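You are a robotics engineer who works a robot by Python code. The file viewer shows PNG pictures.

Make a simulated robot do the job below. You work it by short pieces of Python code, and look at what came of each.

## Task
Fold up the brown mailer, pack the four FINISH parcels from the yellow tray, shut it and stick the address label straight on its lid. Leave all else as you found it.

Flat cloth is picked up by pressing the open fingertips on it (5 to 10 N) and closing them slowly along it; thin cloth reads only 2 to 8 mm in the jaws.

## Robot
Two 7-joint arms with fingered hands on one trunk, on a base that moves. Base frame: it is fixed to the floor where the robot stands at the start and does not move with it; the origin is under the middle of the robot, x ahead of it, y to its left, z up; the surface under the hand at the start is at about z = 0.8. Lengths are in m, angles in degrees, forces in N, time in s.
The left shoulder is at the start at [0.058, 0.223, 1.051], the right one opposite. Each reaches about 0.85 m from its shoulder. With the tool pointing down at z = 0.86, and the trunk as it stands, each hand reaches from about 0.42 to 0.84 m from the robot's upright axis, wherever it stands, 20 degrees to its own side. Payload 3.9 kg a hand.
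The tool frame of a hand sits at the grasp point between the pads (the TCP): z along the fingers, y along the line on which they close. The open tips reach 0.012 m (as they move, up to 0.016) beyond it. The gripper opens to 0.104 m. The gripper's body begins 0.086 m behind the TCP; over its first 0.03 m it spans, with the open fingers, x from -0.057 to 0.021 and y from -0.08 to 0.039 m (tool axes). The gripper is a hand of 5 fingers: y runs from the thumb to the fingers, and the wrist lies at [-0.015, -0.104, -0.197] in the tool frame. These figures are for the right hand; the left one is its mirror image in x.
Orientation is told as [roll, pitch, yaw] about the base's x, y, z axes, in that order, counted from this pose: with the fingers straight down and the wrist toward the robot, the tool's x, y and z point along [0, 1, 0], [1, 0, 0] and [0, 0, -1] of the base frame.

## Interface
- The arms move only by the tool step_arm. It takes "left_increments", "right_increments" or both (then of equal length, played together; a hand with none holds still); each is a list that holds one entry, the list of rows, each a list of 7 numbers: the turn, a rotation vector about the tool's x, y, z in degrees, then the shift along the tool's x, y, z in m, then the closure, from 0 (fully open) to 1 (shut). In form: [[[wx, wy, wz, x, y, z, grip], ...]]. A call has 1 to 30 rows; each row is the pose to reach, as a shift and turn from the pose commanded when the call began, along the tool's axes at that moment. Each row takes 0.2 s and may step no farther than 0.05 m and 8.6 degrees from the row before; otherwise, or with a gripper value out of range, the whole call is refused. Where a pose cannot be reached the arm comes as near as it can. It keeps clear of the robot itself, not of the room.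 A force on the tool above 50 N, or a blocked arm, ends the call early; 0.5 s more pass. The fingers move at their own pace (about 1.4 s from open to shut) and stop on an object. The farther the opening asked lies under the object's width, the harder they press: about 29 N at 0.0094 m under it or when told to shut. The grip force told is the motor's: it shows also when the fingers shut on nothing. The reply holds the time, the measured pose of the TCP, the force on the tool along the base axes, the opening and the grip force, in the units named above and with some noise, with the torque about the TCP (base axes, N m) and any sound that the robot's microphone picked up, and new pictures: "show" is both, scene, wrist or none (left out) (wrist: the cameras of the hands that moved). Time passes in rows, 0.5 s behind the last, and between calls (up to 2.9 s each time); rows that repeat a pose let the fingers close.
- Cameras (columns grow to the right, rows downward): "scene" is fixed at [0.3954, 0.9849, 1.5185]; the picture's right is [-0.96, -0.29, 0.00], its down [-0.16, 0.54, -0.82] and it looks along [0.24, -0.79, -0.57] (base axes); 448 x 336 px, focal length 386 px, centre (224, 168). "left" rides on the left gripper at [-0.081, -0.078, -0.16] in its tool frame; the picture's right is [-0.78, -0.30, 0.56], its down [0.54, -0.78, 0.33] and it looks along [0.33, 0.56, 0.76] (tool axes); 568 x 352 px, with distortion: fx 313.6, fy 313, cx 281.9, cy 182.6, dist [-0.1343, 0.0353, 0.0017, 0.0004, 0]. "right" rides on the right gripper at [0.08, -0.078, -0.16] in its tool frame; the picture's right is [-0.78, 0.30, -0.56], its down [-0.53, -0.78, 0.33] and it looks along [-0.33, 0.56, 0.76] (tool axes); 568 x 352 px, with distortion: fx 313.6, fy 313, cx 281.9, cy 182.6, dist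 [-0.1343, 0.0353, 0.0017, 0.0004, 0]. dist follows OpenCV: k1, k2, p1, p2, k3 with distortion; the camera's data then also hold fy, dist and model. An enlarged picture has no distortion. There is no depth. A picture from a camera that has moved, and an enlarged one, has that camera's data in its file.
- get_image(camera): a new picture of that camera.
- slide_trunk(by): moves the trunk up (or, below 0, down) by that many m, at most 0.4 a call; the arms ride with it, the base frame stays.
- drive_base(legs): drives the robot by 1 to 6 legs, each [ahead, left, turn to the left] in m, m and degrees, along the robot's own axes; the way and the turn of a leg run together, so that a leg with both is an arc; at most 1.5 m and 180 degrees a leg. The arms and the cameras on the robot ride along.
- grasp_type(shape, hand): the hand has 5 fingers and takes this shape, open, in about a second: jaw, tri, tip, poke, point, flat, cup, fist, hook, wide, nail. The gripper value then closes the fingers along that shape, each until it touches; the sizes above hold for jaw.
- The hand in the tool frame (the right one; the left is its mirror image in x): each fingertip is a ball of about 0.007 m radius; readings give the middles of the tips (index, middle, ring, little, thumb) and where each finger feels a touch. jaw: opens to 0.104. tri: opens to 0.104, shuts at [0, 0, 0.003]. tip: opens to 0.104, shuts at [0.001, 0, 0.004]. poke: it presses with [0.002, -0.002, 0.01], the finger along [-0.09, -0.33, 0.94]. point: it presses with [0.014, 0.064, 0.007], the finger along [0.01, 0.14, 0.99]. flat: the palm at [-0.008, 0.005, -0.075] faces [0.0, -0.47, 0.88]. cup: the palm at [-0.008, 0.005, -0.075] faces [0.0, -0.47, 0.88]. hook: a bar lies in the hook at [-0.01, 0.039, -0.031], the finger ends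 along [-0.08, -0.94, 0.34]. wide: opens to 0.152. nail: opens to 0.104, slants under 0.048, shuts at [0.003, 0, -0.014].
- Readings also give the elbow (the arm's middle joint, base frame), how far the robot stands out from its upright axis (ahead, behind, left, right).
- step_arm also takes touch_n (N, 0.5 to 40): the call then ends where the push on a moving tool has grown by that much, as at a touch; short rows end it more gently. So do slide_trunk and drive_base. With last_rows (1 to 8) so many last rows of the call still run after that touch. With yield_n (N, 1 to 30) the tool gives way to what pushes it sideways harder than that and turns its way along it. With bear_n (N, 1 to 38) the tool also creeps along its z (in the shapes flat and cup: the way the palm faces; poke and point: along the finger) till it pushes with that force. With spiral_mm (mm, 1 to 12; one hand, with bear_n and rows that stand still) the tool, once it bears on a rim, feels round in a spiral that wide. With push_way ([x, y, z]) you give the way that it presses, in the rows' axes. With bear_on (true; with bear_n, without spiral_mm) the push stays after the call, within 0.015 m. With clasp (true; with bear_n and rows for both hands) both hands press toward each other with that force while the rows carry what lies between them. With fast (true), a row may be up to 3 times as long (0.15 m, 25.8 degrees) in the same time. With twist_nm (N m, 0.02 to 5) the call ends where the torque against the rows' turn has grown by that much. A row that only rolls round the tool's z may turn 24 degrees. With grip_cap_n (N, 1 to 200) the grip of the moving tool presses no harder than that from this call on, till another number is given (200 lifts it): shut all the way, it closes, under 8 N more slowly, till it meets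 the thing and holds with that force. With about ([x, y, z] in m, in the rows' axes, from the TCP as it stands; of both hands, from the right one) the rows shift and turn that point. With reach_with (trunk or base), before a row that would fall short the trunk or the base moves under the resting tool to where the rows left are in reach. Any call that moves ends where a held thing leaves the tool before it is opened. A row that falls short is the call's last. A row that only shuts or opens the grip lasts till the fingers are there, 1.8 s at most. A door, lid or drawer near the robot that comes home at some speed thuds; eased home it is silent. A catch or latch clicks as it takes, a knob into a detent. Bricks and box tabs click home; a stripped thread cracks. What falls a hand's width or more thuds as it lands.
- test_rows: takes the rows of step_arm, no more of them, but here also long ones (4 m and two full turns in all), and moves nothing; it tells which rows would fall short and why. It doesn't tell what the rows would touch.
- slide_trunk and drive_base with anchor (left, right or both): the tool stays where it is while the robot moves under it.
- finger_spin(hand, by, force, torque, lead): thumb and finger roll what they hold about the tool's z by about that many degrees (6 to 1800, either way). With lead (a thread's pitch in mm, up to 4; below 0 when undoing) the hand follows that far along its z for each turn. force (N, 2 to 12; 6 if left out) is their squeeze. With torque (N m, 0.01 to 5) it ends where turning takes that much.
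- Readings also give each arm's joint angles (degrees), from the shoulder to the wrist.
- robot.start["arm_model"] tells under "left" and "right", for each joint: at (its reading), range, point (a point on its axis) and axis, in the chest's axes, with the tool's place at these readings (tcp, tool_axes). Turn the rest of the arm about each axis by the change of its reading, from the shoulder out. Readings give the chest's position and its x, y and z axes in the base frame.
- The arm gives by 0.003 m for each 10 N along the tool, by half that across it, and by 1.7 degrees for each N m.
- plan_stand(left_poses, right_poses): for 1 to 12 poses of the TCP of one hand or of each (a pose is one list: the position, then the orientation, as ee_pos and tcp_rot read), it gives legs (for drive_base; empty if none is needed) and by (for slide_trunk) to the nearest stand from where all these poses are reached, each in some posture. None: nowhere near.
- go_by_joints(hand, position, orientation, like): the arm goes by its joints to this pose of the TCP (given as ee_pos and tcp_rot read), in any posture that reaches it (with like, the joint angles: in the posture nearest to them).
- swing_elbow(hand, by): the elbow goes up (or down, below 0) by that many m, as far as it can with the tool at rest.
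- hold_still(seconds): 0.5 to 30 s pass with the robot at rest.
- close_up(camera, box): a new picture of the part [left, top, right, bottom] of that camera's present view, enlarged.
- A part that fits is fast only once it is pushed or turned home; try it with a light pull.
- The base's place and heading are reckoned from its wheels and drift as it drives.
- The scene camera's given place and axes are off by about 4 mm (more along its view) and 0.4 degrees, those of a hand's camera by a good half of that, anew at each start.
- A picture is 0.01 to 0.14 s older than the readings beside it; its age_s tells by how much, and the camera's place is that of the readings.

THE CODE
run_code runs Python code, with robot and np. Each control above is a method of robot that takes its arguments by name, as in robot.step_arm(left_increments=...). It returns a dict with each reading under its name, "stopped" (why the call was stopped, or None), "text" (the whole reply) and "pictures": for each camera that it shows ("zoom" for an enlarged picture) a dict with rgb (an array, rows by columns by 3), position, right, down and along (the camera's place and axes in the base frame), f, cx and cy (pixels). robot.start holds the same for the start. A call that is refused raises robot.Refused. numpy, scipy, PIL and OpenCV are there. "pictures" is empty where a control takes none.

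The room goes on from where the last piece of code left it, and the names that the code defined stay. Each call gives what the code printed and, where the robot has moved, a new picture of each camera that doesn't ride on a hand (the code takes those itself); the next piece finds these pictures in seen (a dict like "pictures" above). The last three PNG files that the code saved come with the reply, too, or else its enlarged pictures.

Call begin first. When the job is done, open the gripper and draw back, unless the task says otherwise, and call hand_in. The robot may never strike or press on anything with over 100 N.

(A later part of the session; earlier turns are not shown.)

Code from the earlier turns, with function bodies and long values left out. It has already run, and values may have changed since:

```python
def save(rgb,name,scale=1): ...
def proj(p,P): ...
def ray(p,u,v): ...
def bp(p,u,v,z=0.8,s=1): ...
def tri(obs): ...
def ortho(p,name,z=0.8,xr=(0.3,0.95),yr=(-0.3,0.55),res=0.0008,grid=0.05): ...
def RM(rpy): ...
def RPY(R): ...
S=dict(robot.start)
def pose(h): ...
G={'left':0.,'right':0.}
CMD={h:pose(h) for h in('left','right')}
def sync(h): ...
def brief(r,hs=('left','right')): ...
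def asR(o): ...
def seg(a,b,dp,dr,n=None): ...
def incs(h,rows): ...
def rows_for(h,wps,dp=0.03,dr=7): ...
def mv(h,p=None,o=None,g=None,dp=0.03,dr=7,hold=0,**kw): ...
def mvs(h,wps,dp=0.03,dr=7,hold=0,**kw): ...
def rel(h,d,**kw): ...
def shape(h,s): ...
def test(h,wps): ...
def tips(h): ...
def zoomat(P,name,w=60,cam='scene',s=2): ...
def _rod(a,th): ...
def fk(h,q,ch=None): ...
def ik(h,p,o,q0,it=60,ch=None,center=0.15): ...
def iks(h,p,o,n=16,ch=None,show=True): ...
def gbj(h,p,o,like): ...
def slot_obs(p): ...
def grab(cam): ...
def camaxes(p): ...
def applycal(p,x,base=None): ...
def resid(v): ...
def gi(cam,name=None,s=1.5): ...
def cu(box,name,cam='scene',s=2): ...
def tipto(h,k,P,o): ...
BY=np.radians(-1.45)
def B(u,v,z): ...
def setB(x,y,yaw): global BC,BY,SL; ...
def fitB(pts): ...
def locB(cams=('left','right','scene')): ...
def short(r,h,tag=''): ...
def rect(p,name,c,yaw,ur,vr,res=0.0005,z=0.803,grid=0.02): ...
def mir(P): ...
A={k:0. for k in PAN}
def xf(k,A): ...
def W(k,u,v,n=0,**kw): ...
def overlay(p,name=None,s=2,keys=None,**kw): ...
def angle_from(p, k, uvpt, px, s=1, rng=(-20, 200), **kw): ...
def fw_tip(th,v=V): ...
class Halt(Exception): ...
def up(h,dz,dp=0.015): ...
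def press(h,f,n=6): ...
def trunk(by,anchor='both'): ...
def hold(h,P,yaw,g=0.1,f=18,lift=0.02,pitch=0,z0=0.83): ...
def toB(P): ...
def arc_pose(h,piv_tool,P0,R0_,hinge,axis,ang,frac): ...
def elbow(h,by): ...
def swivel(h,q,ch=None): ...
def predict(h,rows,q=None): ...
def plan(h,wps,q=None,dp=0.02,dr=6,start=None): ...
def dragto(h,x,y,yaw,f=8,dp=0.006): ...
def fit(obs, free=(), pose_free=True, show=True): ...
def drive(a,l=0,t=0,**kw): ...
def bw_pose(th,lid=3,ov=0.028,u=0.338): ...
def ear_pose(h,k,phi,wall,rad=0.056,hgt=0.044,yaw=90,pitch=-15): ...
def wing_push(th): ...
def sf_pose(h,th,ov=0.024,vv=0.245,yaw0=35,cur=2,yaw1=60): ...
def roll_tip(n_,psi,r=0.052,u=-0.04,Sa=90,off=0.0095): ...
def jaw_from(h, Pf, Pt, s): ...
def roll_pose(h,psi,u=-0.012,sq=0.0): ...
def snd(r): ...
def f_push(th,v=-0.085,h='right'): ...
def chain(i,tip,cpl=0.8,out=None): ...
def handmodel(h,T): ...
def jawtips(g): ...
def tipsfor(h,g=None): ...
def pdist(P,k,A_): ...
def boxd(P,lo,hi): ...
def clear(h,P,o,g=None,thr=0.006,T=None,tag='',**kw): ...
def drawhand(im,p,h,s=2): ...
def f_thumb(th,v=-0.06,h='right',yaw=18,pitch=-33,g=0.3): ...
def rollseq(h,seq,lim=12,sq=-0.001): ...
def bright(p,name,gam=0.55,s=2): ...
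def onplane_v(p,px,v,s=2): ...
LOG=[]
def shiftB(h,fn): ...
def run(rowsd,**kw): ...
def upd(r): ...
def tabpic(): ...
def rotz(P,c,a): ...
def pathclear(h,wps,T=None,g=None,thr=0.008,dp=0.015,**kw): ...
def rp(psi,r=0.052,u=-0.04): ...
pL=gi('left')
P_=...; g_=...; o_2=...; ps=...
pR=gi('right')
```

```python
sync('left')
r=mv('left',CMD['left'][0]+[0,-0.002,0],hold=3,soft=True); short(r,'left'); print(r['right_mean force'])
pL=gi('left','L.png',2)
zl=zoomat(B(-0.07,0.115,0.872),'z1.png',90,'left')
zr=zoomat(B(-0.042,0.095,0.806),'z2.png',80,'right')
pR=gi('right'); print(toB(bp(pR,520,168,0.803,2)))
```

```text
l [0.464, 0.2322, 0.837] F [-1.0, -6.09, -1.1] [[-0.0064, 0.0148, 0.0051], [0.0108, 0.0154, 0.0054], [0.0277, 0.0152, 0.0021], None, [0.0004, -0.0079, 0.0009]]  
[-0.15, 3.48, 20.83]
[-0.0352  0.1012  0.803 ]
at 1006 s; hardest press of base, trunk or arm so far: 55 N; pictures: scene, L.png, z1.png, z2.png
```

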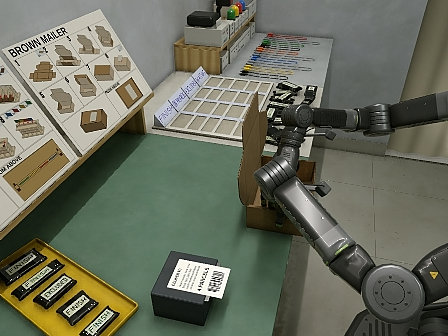

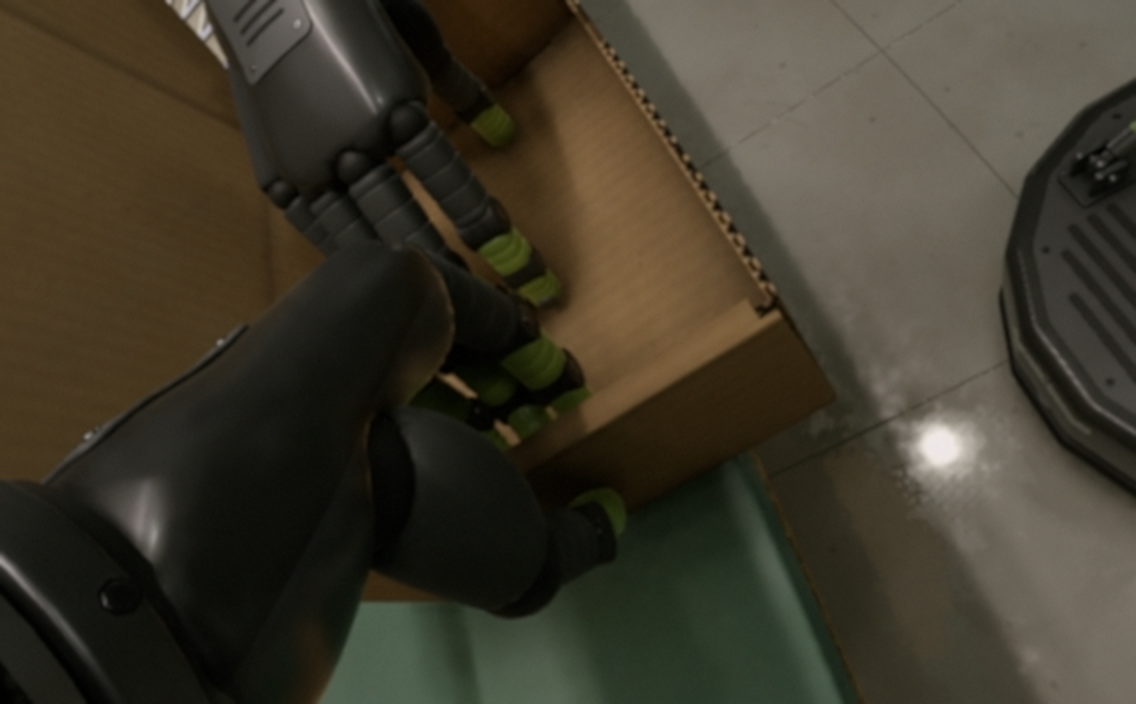

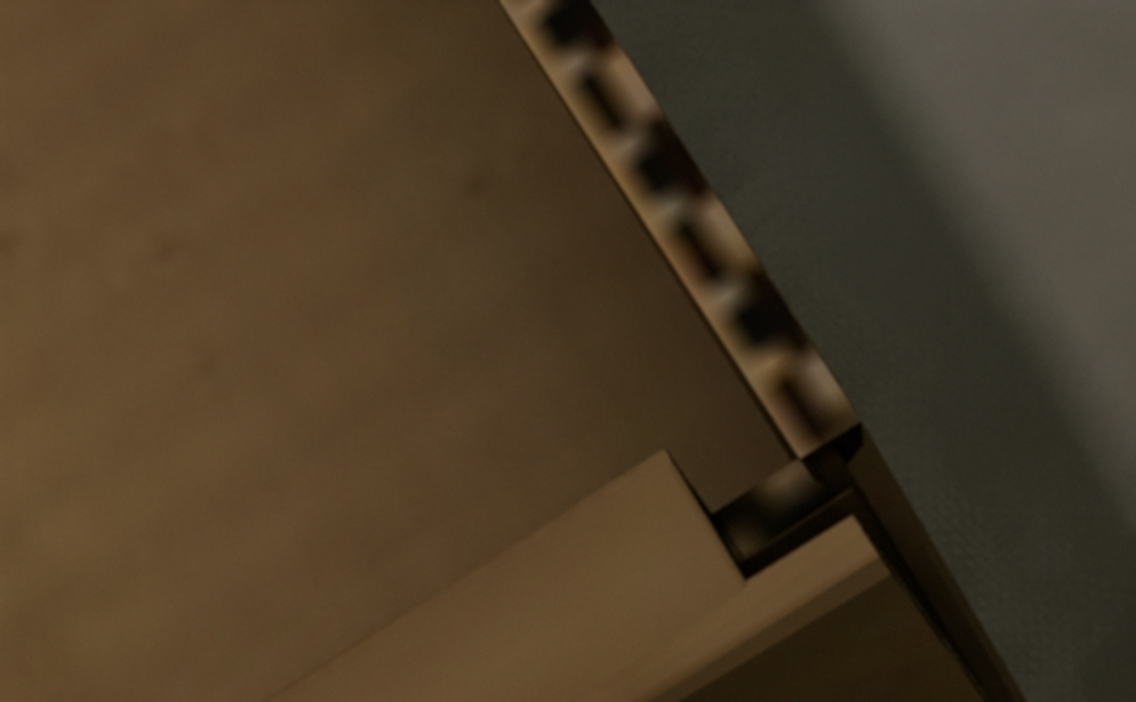

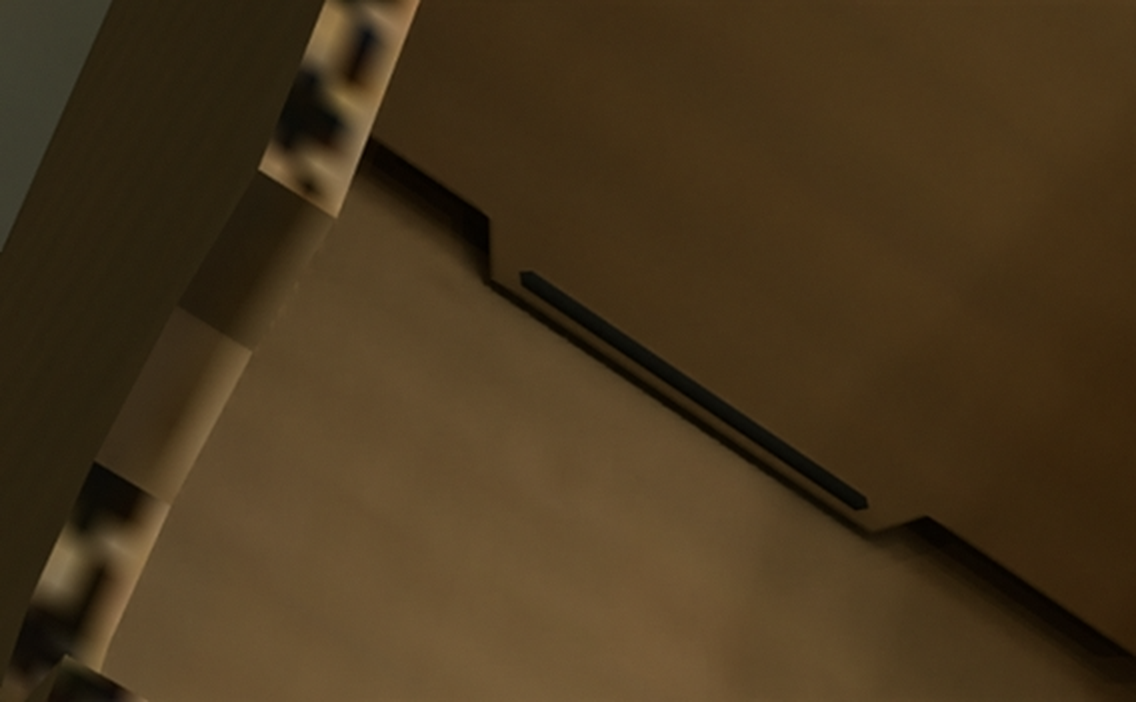

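```python
sync('left'); p0,R0=pose('left'); o0=RPY(R0); th0=tips('left')[4]; toff=np.array(S['left_fingertips'][4]); print(o0,th0)
for k,pit in enumerate((0,-3,-6,-9)):
    oo=[o0[0],pit,o0[2]]; P_=tipto('left',toff,th0+[0,-0.002,0],oo)
    r=mv('left',P_,oo,1.0,hold=3,soft=True,grip_cap_n=10); short(r,'left',pit); print('     hold',r['right_mean force'],'op',S['left_opening'],S['left_grasp_force'],[toB(t)[1:].tolist() for t in tips('left')[[0,4]]])
    if S['left_opening']<0.014: break
zr=zoomat(B(-0.042,0.105,0.806),'z2.png',80,'right')
```

```text
[0. 0. 0.] [0.4772 0.2343 0.8356]
0 l [0.4785, 0.225, 0.8365] F [-5.8, 5.8, 2.85] [[-0.0056, 0.0098, 0.0047], [0.0121, 0.0104, 0.0054], [0.0279, 0.0113, 0.002], None, [-0.0029, -0.0134, 0.0016]]  
     hold [4.36, -1.29, 19.72] op 0.0224 10.1 [[0.1193, 0.8332], [0.1172, 0.8346]]
-3 l [0.478, 0.2242, 0.8375] F [-4.92, 6.01, 2.02] [[-0.0055, 0.01, 0.0052], [0.0109, 0.0115, 0.0046], None, None, [-0.0007, -0.0126, 0.0019]]  
     hold [3.44, -1.87, 20.06] op 0.0221 10.0 [[0.1184, 0.8332], [0.1155, 0.8365]]
-6 l [0.4779, 0.2244, 0.8373] F [-4.86, 6.52, 1.52] [[-0.0059, 0.0114, 0.0053], [0.0114, 0.012, 0.0053], None, None, [-0.0009, -0.0123, 0.0017]]  
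     hold [2.76, -1.52, 19.32] op 0.0221 9.9 [[0.1187, 0.8322], [0.1139, 0.8377]]
-9 l [0.4784, 0.224, 0.8372] F [-2.62, 5.23, 0.64] [[-0.0065, 0.0111, 0.0053], [0.0112, 0.0126, 0.006], None, None, [0.0002, -0.0121, 0.0021]]  
     hold [2.58, -2.3, 19.52] op 0.0221 9.8 [[0.1182, 0.8312], [0.1123, 0.8388]]
at 1011 s; hardest press of base, trunk or arm so far: 55 N; pictures: scene, z2.png
```

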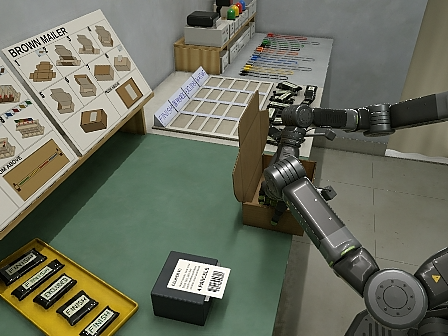

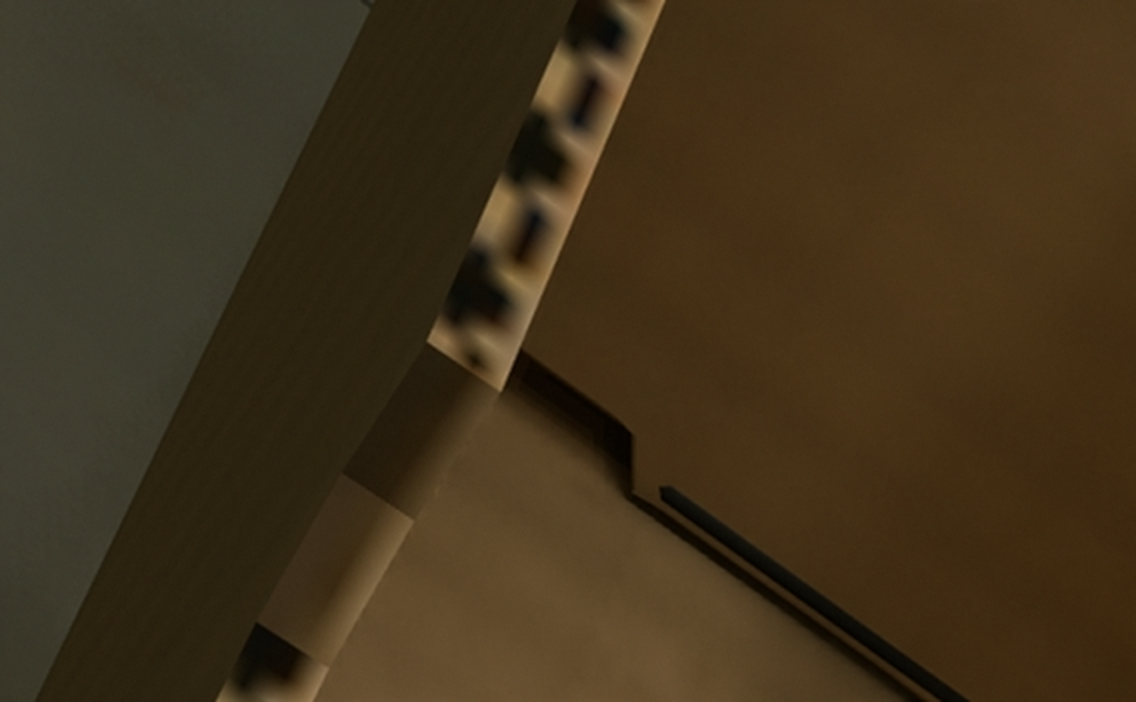

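```python
R0=np.array([[0,1,0],[1,0,0],[0,0,-1.]]).T
sync('left'); sync('right')
print(S['left_tcp_rot'],RPY(pose('left')[1]),S['left_ee_pos'],S['left_wrist_force'],S['right_tcp_rot'],S['right_ee_pos'],S['right_wrist_force'],S.get('right_still pressing with'))
pL=gi('left','L.png',2); pR=gi('right','R.png',2)
```

```text
[8.9, 2.6, -85.8] [  8.9   2.6 -85.8] [0.4784, 0.224, 0.8372] [-2.6, 6.5, 1.2] [-0.9, -1.3, 83.8] [0.4713, 0.0846, 0.8122] [2.3, -3.2, 19.4] 20
at 1013 s; hardest press of base, trunk or arm so far: 55 N; pictures: L.png, R.png
```

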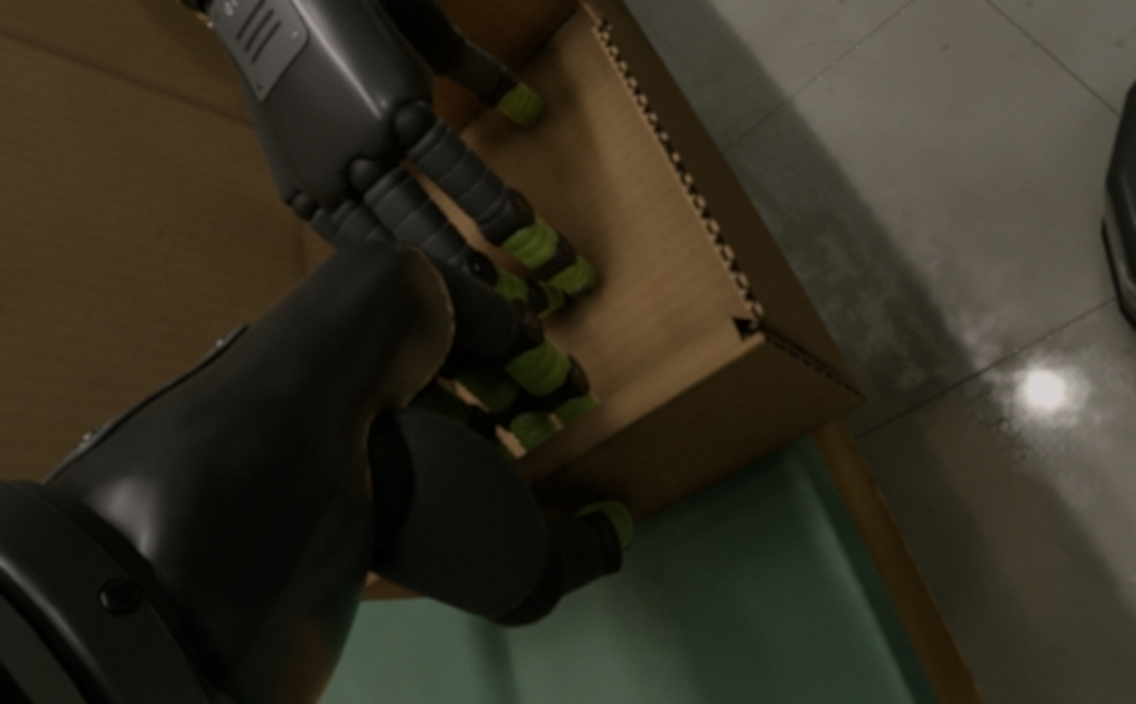

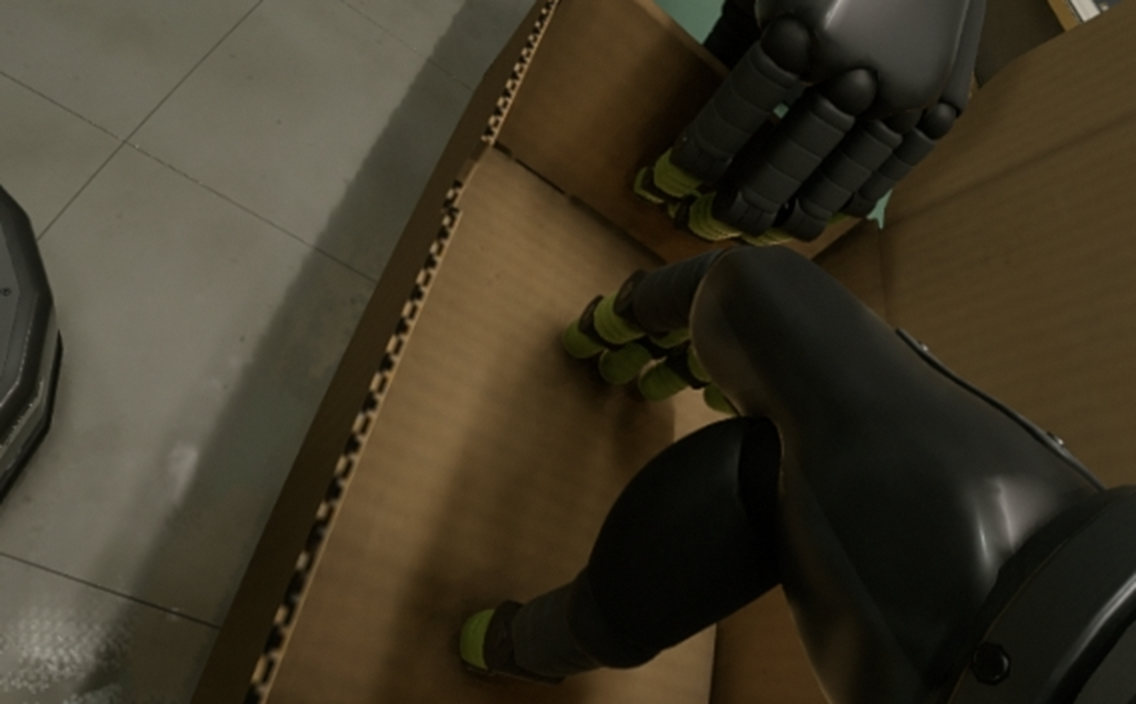

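```python
r=mv('left',g=0.68,hold=2,soft=True); short(r,'left')
r=mv('left',CMD['left'][0]+[0,-0.002,0.0],[0,3,-88],dp=0.004,dr=2,hold=2,soft=True); short(r,'left'); print(S['left_opening'],r['right_mean force'])
pL=gi('left','L.png',2); pR=gi('right','R.png',2)
```

```text
l [0.4773, 0.2278, 0.8375] F [-0.26, -0.42, 0.72] [[-0.0067, 0.0186, 0.006], [0.0116, 0.0178, 0.0066], None, None, None]  
 l [0.4787, 0.2217, 0.8369] F [0.13, 1.09, -0.08] [[-0.0067, 0.0183, 0.0069], [0.0111, 0.019, 0.0067], None, None, [-0.0013, -0.0161, 0.0007]]  
0.0348 [1.63, -0.3, 20.89]
at 1018 s; hardest press of base, trunk or arm so far: 55 N; pictures: scene, L.png, R.png
```

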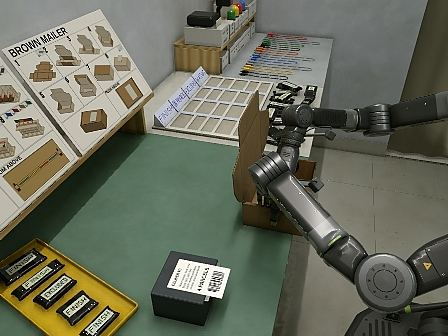

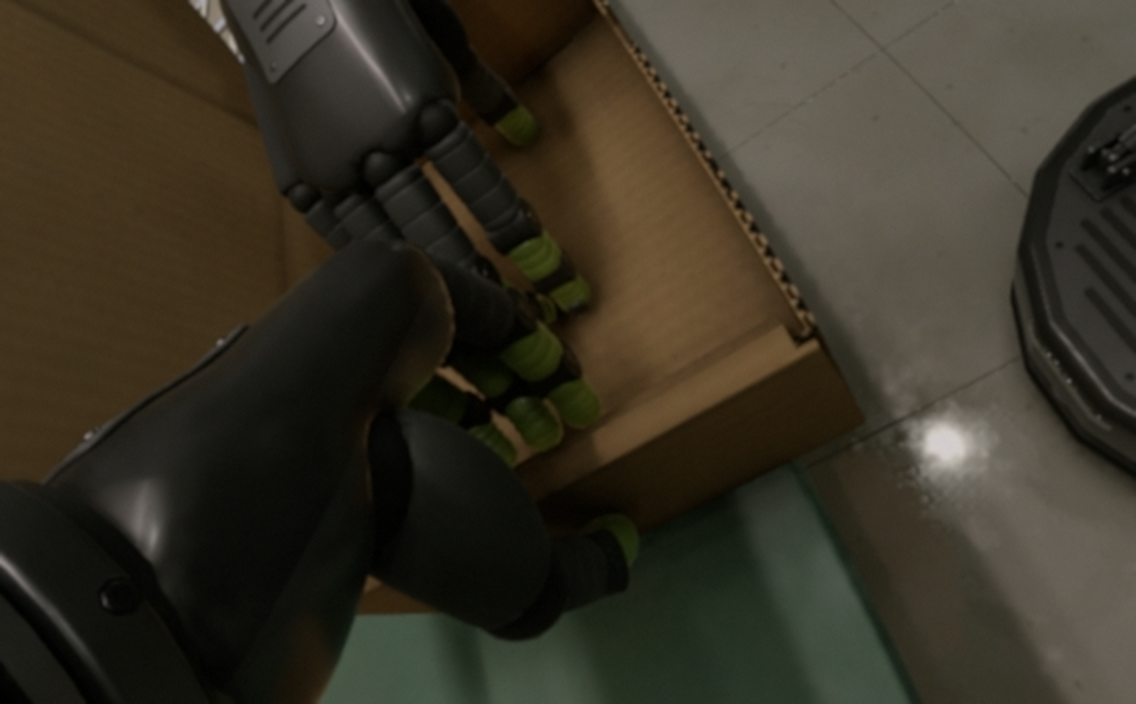

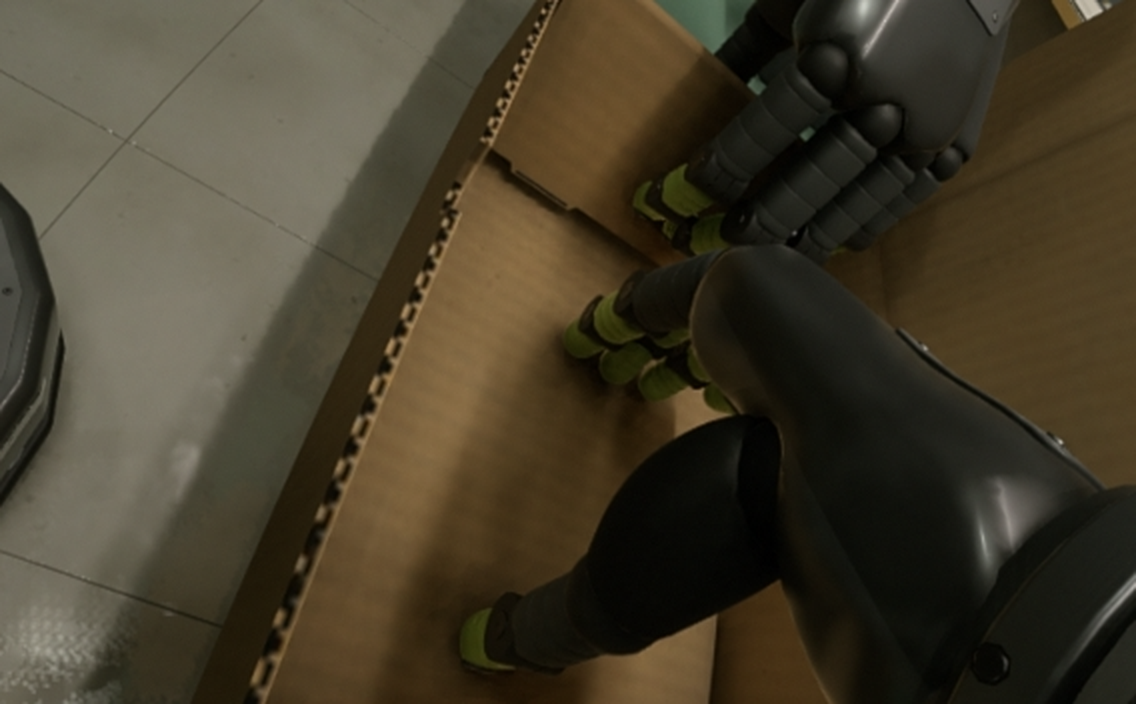

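```python
A.update(SL=90,PL=80,IL=78)
obs=[(pL,2,'base',(-0.081,0.127,-0.003),(864,422)),(pL,2,'F',(-0.152,0.12,-0.0015),(810,330)),(pL,2,'F',((-0.152,-0.12,-0.0015),(-0.152,-0.01,-0.0015)),(600,5)),
(pR,2,'F',((-0.152,-0.12,-0.0015),(-0.152,-0.01,-0.0015)),(256,700)),(pR,2,'F',((-0.152,0.12,-0.0015),(-0.152,0.01,-0.0015)),(550,5)),(pR,2,'base',((0.079,-0.12),(0.079,0.0)),(712,680)),(pL,2,'base',((-0.08,0.127,-0.003),(0.08,0.127,-0.003)),(700,505))]
fit(obs,free=('F',))
overlay(pL,'oL.png'); overlay(pR,'oR.png'); print([toB(t) for t in tips('left')],toB(pose('left')[0]))
```

```text
fit B [0.4815 0.1088] -0.28 {'F': np.float64(88.8)} res mm [1.5 2.9 0.2 0.  0.3 0.1 1.1]
[array([-0.0082,  0.0896,  0.8336]), array([0.0085, 0.0891, 0.8314]), array([0.0257, 0.0913, 0.835 ]), array([0.0407, 0.0936, 0.8478]), array([-0.0042,  0.135 ,  0.8358])] [-0.0033  0.1128  0.8369]
at 1018 s; hardest press of base, trunk or arm so far: 55 N; pictures: oL.png, oR.png
```

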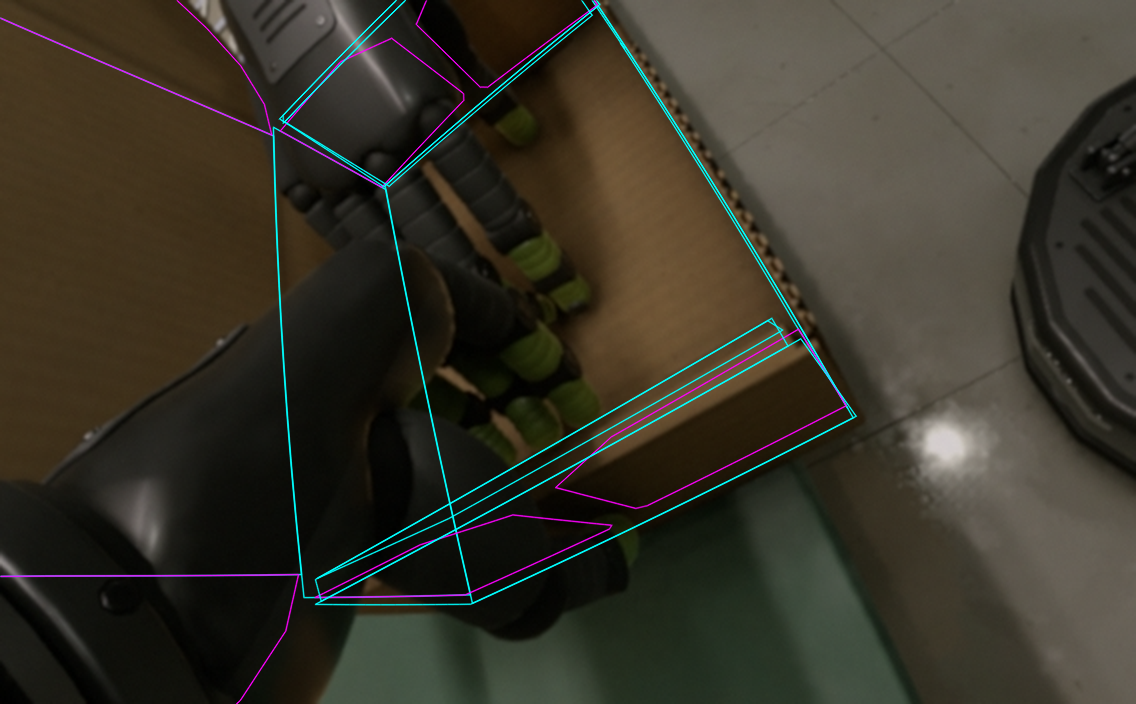

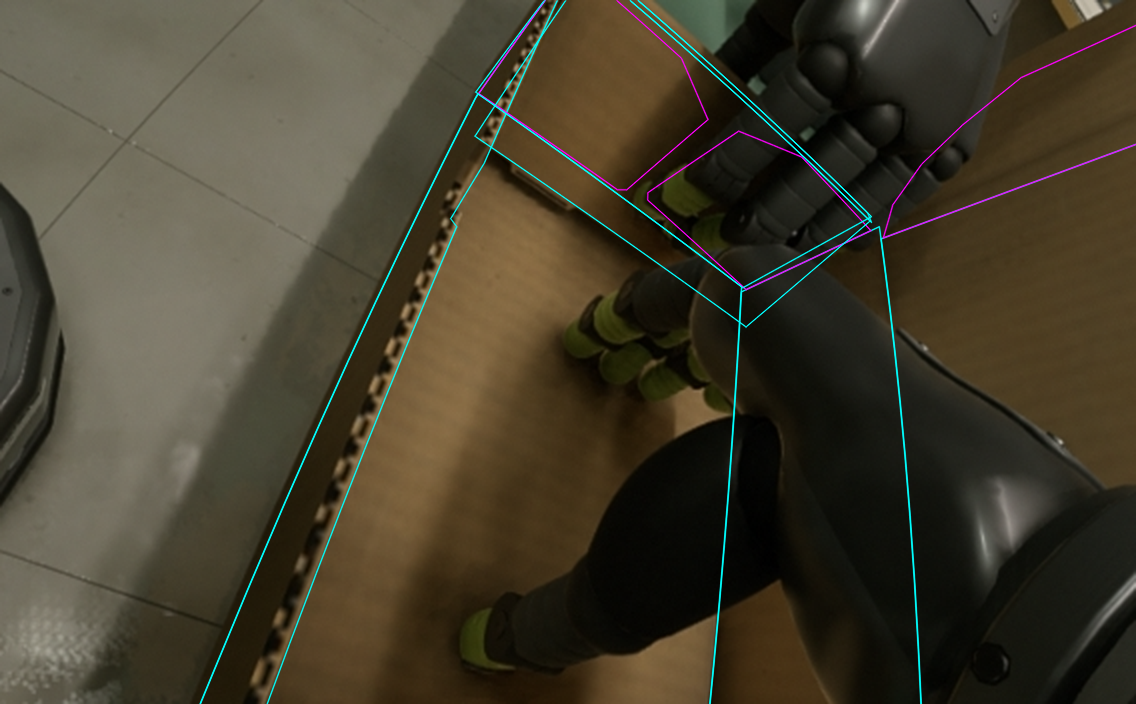

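```python
u_=0.004
seq2=[((0.078,0.826),0.831),((0.081,0.819),0.826),((0.090,0.819),0.824),((0.097,0.821),0.823),((0.103,0.824),0.823),((0.108,0.826),0.8225),((0.112,0.8265),0.8225)]
for (vf,zf),zt in seq2:
    P_,o_2,g_=jaw_from('left',B(u_,vf,zf),B(u_,0.1345,zt),1)
    r=mv('left',P_,o_2,g_,dp=0.004,dr=3,hold=3,soft=True,grip_cap_n=24); short(r,'left','%.3f p%.0f g%.2f'%(vf,o_2[1],g_)); print('     hold',r['right_mean force'],'op',S['left_opening'],S['left_grasp_force'],[toB(t)[1:].tolist() for t in tips('left')[[0,4]]])
    if np.linalg.norm(r['left_mean force'])>12: break
pR=gi('right','R.png',2)
zr=zoomat(B(-0.042,0.11,0.806),'z2.png',80,'right')
```

```text
0.078 p5 g0.59 l [0.4871, 0.2129, 0.8333] F [0.06, 1.51, 0.87] [None, [0.007, 0.0581, -0.031], None, None, [0.0003, -0.0244, 0.001]]  
     hold [1.21, -0.35, 20.73] op 0.0435 0.0 [[0.0752, 0.826], [0.1352, 0.8324]]
0.081 p7 g0.62 l [0.487, 0.2148, 0.8265] F [0.07, 3.42, 2.46] [None, [0.0058, 0.0572, -0.0355], [0.0282, 0.0156, 0.0028], None, [0.0007, -0.0219, 0.0017]]  
     hold [1.7, -1.03, 20.34] op 0.0377 0.8 [[0.0833, 0.8188], [0.1344, 0.8263]]
0.090 p6 g0.71 l [0.4862, 0.2193, 0.8269] F [0.04, 3.92, 2.4] [[-0.0061, 0.0138, 0.006], None, None, None, [-0.0004, -0.0166, 0.0015]]  
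     hold [1.14, -1.64, 20.39] op 0.0275 1.2 [[0.0918, 0.821], [0.134, 0.8264]]
0.097 p3 g0.78 l [0.4857, 0.2235, 0.8265] F [0.5, 1.36, 0.06] [[-0.0055, 0.0119, 0.0064], [0.0111, 0.0116, 0.0056], [0.0275, 0.0104, 0.002], None, [0.0, -0.0141, 0.0034]]  
     hold [1.35, -1.21, 20.64] op 0.0229 1.7 [[0.0972, 0.8214], [0.1353, 0.8249]]
0.103 p-2 g0.83 l [0.4872, 0.2248, 0.8282] F [0.3, -1.06, -2.35] [[-0.0067, 0.0107, 0.0054], [0.0104, 0.0109, 0.0045], [0.0279, 0.0099, 0.0005], None, [0.0003, -0.0115, 0.0022]]  
     hold [1.32, -1.17, 20.57] op 0.0184 6.1 [[0.0996, 0.8242], [0.1334, 0.8246]]
0.108 p-8 g0.88 l [0.487, 0.2285, 0.8269] F [0.4, -0.6, -3.81] [[-0.0065, 0.0079, 0.003], [0.0111, 0.0082, 0.0035], [0.0271, 0.0081, -0.0008], [0.0417, 0.0078, -0.0117], [0.0001, -0.0085, 0.003]]  
     hold [0.94, -1.19, 20.56] op 0.0154 8.4 [[0.1065, 0.826], [0.1327, 0.8229]]
0.112 p-10 g0.92 l [0.4868, 0.2306, 0.8285] F [0.19, -2.96, -1.68] [[-0.0062, 0.0067, 0.003], [0.0108, 0.0074, 0.0028], [0.0275, 0.0071, -0.0014], [0.0431, 0.0077, -0.0119], [0.0008, -0.0075, 0.0027]]  
     hold [0.62, -0.3, 20.59] op 0.0122 10.4 [[0.1092, 0.8268], [0.1341, 0.824]]
at 1029 s; hardest press of base, trunk or arm so far: 55 N; pictures: scene, R.png, z2.png
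```

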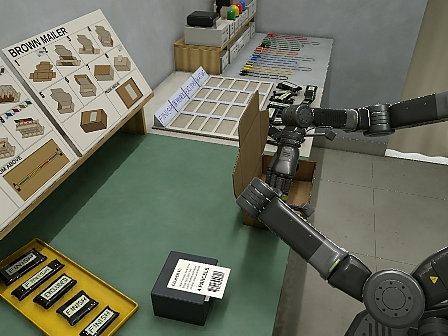

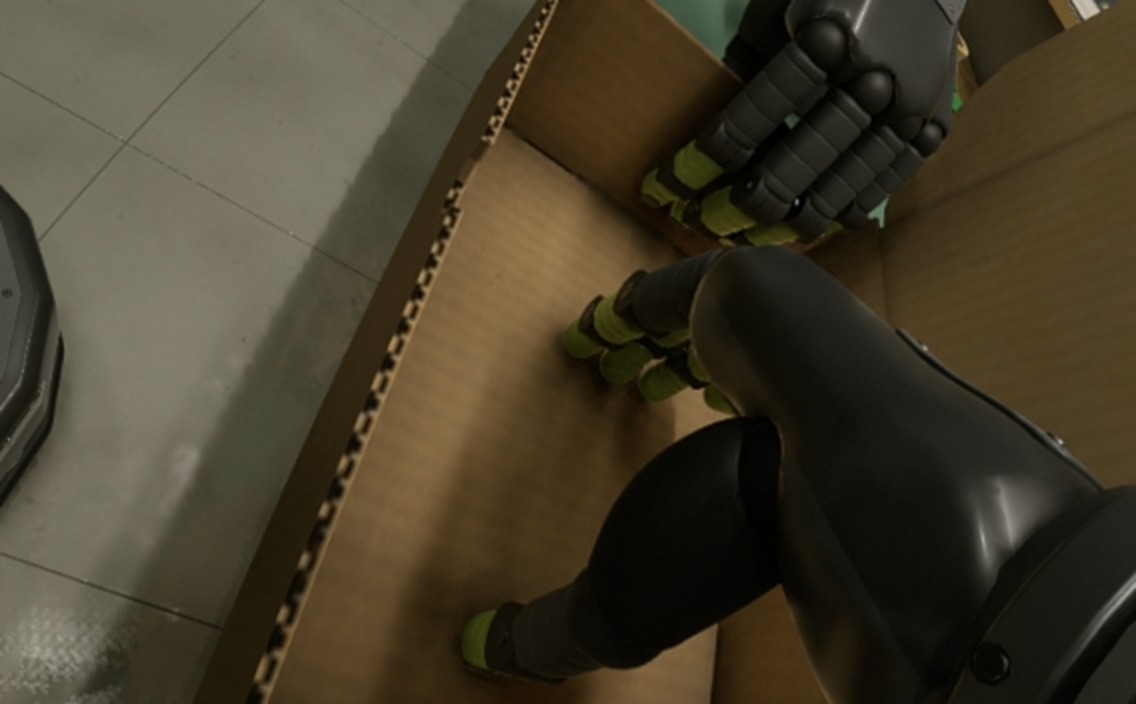

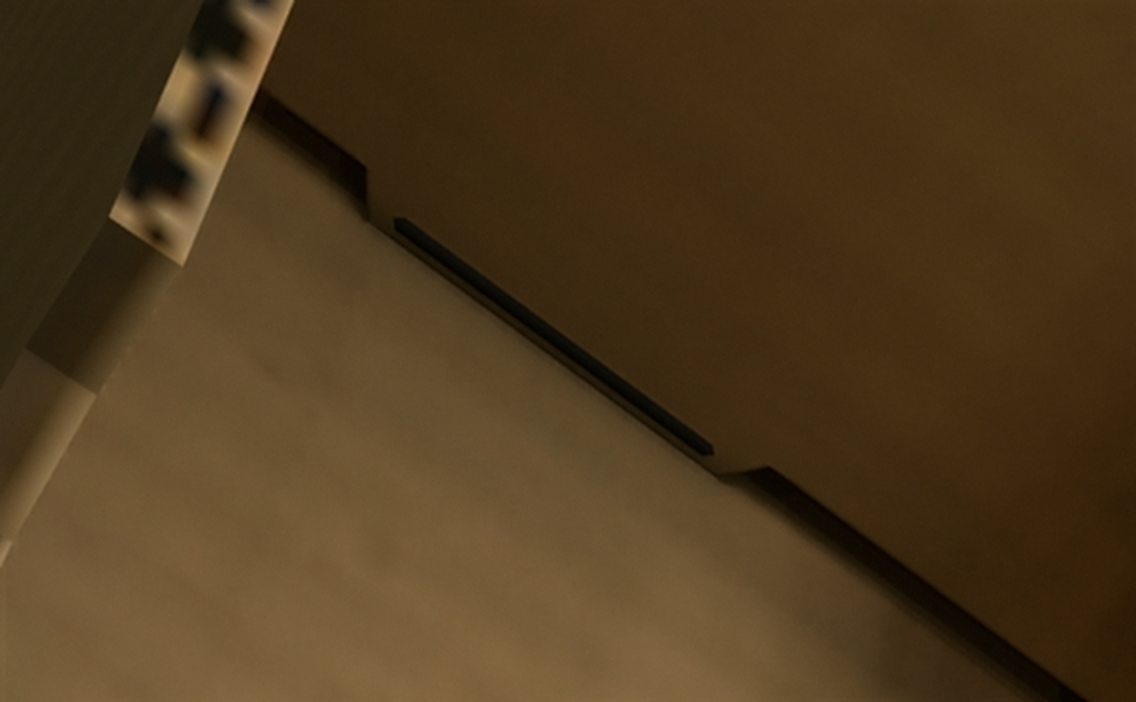

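```python
r=mv('left',CMD['left'][0]+[0,0.0,0.0],g=1.0,hold=4,soft=True,grip_cap_n=22); short(r,'left'); print('     hold',r['right_mean force'],'op',S['left_opening'],S['left_grasp_force'],[toB(t)[1:].tolist() for t in tips('left')[[0,4]]])
zr=zoomat(B(-0.042,0.11,0.806),'z2.png',80,'right')
```

```text
l [0.4874, 0.2323, 0.8283] F [0.07, -0.34, -1.91] [[-0.005, 0.0039, 0.0016], [0.011, 0.0034, 0.002], [0.0274, 0.0045, -0.0021], [0.0416, 0.0064, -0.0139], [0.0001, -0.0056, 0.0023]]  
     hold [0.92, -0.99, 20.73] op 0.0076 22.1 [[0.1132, 0.8263], [0.1337, 0.8244]]
at 1032 s; hardest press of base, trunk or arm so far: 55 N; pictures: scene, z2.png
```

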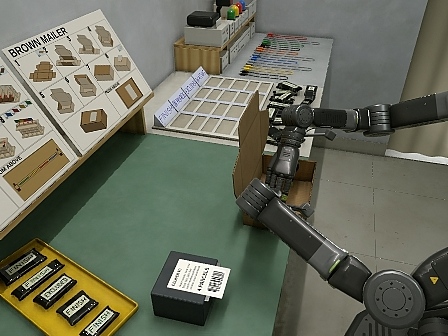

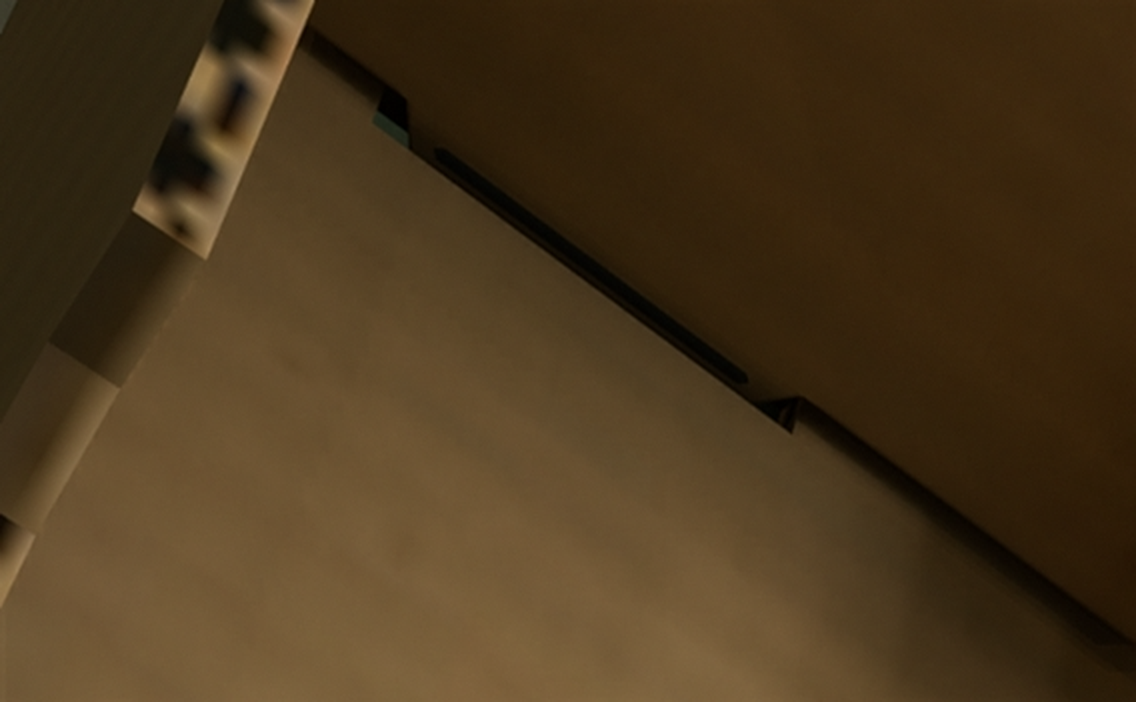

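```python
sync('left'); oo0=RPY(pose('left')[1]); th0=tips('left')[4]; toff=np.array(S['left_fingertips'][4]); print(oo0,th0)
for pit,dz in ((-6,-0.001),(-2,-0.002),(2,-0.003),(5,-0.004)):
    oo=[oo0[0],pit,oo0[2]]; P_=tipto('left',toff,th0+[0,0,dz],oo)
    r=mv('left',P_,oo,1.0,hold=3,soft=True,dr=2); short(r,'left',pit); print('     hold',r['right_mean force'],'op',S['left_opening'],S['left_grasp_force'],[toB(t)[1:].tolist() for t in tips('left')[[0,4]]],r['left_torque'])
    if len(LOG)>1 or np.linalg.norm(r['left_mean force'])>16: break
zr=zoomat(B(-0.042,0.11,0.806),'z2.png',80,'right')
```

```text
[  0.   -9.7 -90.2] [0.488  0.2425 0.8244]
-6 l [0.4871, 0.2321, 0.828] F [0.63, 1.09, 0.66] [[-0.0048, 0.0039, 0.0038], [0.0108, 0.0035, 0.0013], [0.0284, 0.0033, -0.0015], [0.041, 0.006, -0.0124], [0.0011, -0.0048, 0.003]]  
     hold [1.2, -0.71, 20.47] op 0.0075 22.5 [[0.1143, 0.8256], [0.1337, 0.8247]] [0.08, 0.02, -0.12]
-2 l [0.4867, 0.2313, 0.8286] F [-1.39, 2.53, 3.79] [[-0.0053, 0.0045, 0.0028], [0.011, 0.0037, 0.0019], [0.0274, 0.0038, -0.0021], [0.0424, 0.0043, -0.013], [0.0005, -0.0057, 0.0019]]  
     hold [1.78, -1.61, 19.97] op 0.0075 22.1 [[0.1142, 0.8256], [0.1331, 0.8261]] [0.02, 0.06, -0.1]
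   >> 1035.0 heard: click, click
2 l [0.4867, 0.2308, 0.8282] F [-1.8, 2.64, 6.0] [[-0.0043, 0.0045, 0.0036], [0.0114, 0.0043, 0.0018], [0.0272, 0.0029, -0.0006], [0.0428, 0.0036, -0.0127], [0.0015, -0.0056, 0.0019]]  
     hold [2.61, -1.07, 19.79] op 0.007 22.6 [[0.1139, 0.8247], [0.1337, 0.8265]] [-0.03, -0.03, -0.04]
at 1035 s; hardest press of base, trunk or arm so far: 55 N; pictures: scene, z2.png
```

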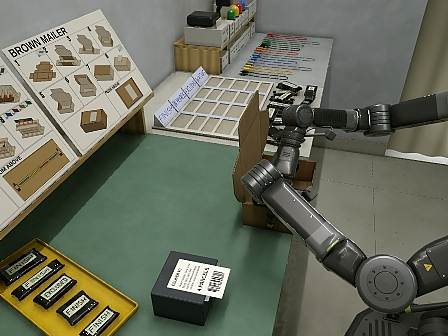

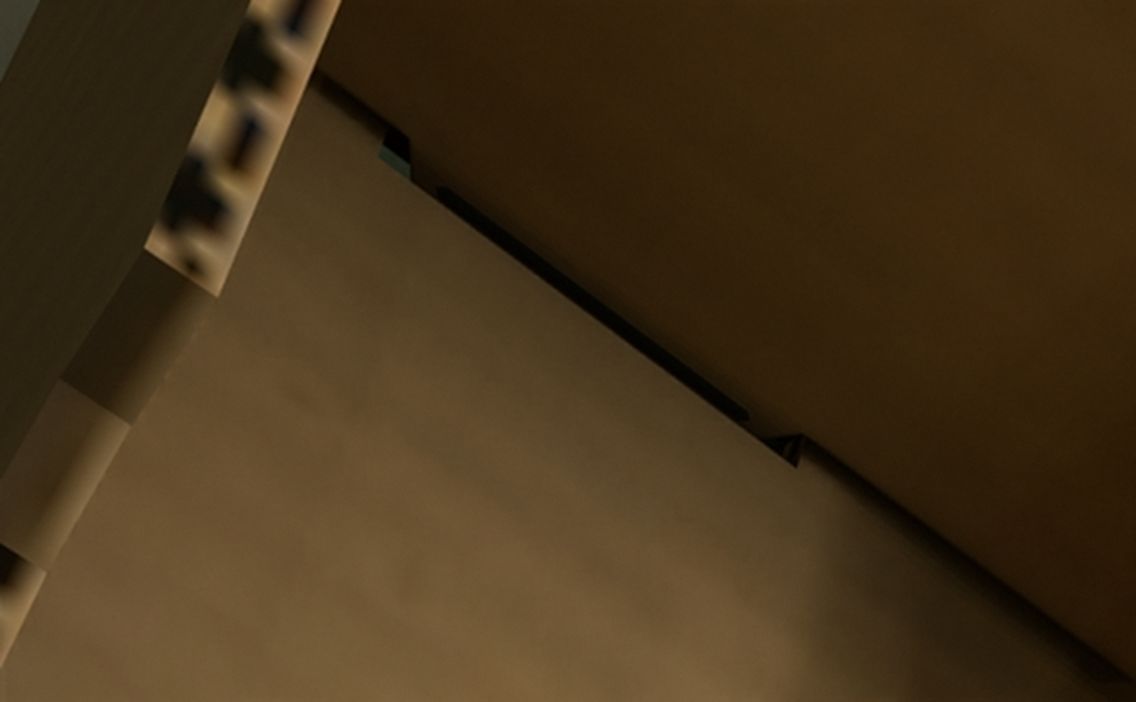

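```python
oo=[oo0[0],4,oo0[2]]; P_=tipto('left',toff,th0+[0,0,-0.005],oo)
r=mv('left',P_,oo,1.0,hold=3,soft=True,dr=2); short(r,'left')
oo=[oo0[0],2,oo0[2]]; P_=tipto('left',toff,th0+[0,0,0.0005],oo)
r=mv('left',P_,oo,1.0,hold=3,soft=True,dr=2,grip_cap_n=14); short(r,'left')
A.update(SL=90,PL=90,IL=90)
up('right',0.02,0.005)
yw=90+np.degrees(BY)
wps=[(pose('right')[0]+[0,-0.005,0.07],None,0.65),(B(0.0,-0.1235,0.905),[0,-3,yw],0.65),(B(0.002,-0.1235,0.8335),[0,-3,yw],0.65)]
plan('right',wps); pathclear('right',wps)
pR=gi('right'); overlay(pR,'oR.png',2)
```

```text
l [0.4866, 0.2316, 0.8263] F [-1.82, 2.31, 9.8] [[-0.005, 0.0028, 0.0033], [0.0107, 0.0045, 0.0022], [0.0267, 0.0028, -0.0008], [0.0426, 0.0034, -0.0126], [0.0013, -0.0057, 0.0023]]  
   >> 1038.7 heard: click, click
 l [0.487, 0.2304, 0.8264] F [-1.03, 1.19, 1.11] [[-0.0057, 0.0026, 0.0041], [0.0113, 0.0033, 0.003], [0.0279, 0.0024, -0.0003], [0.0423, 0.0021, -0.0126], [0.0009, -0.0061, 0.0018]]  
plan right err 0.0000 margin 30 at 7/12 [72, 35, -52, 77, 98, -85, -55] elbow zmin 0.960 wrist zmin 1.025 end q [67, 35, -56, 74, 98, -78, -62] elbow [ 0.23 -0.26  0.99]
path: clear
at 1040 s; hardest press of base, trunk or arm so far: 55 N; pictures: scene, oR.png
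```

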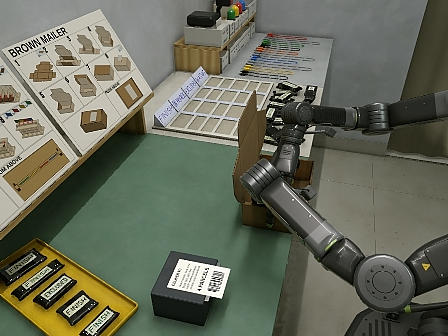

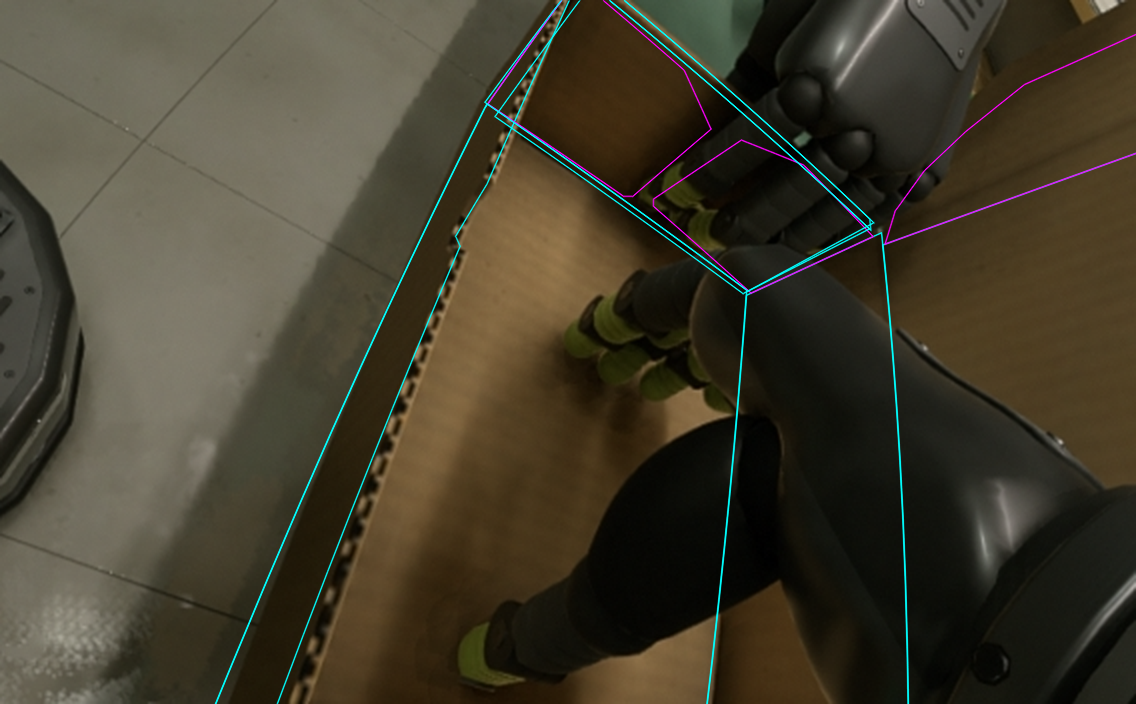

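```python
zr=zoomat(B(-0.042,0.112,0.806),'z2.png',80,'right')
print(S['left_opening'],S['left_wrist_force'],S['left_torque'],[toB(t)[1:].tolist() for t in tips('left')[[0,4]]])
```

```text
0.0073 [0.9, -0.6, 1.9] [0.03, 0.03, -0.09] [[0.1132, 0.8227], [0.1315, 0.8236]]
at 1040 s; hardest press of base, trunk or arm so far: 55 N; pictures: z2.png
```

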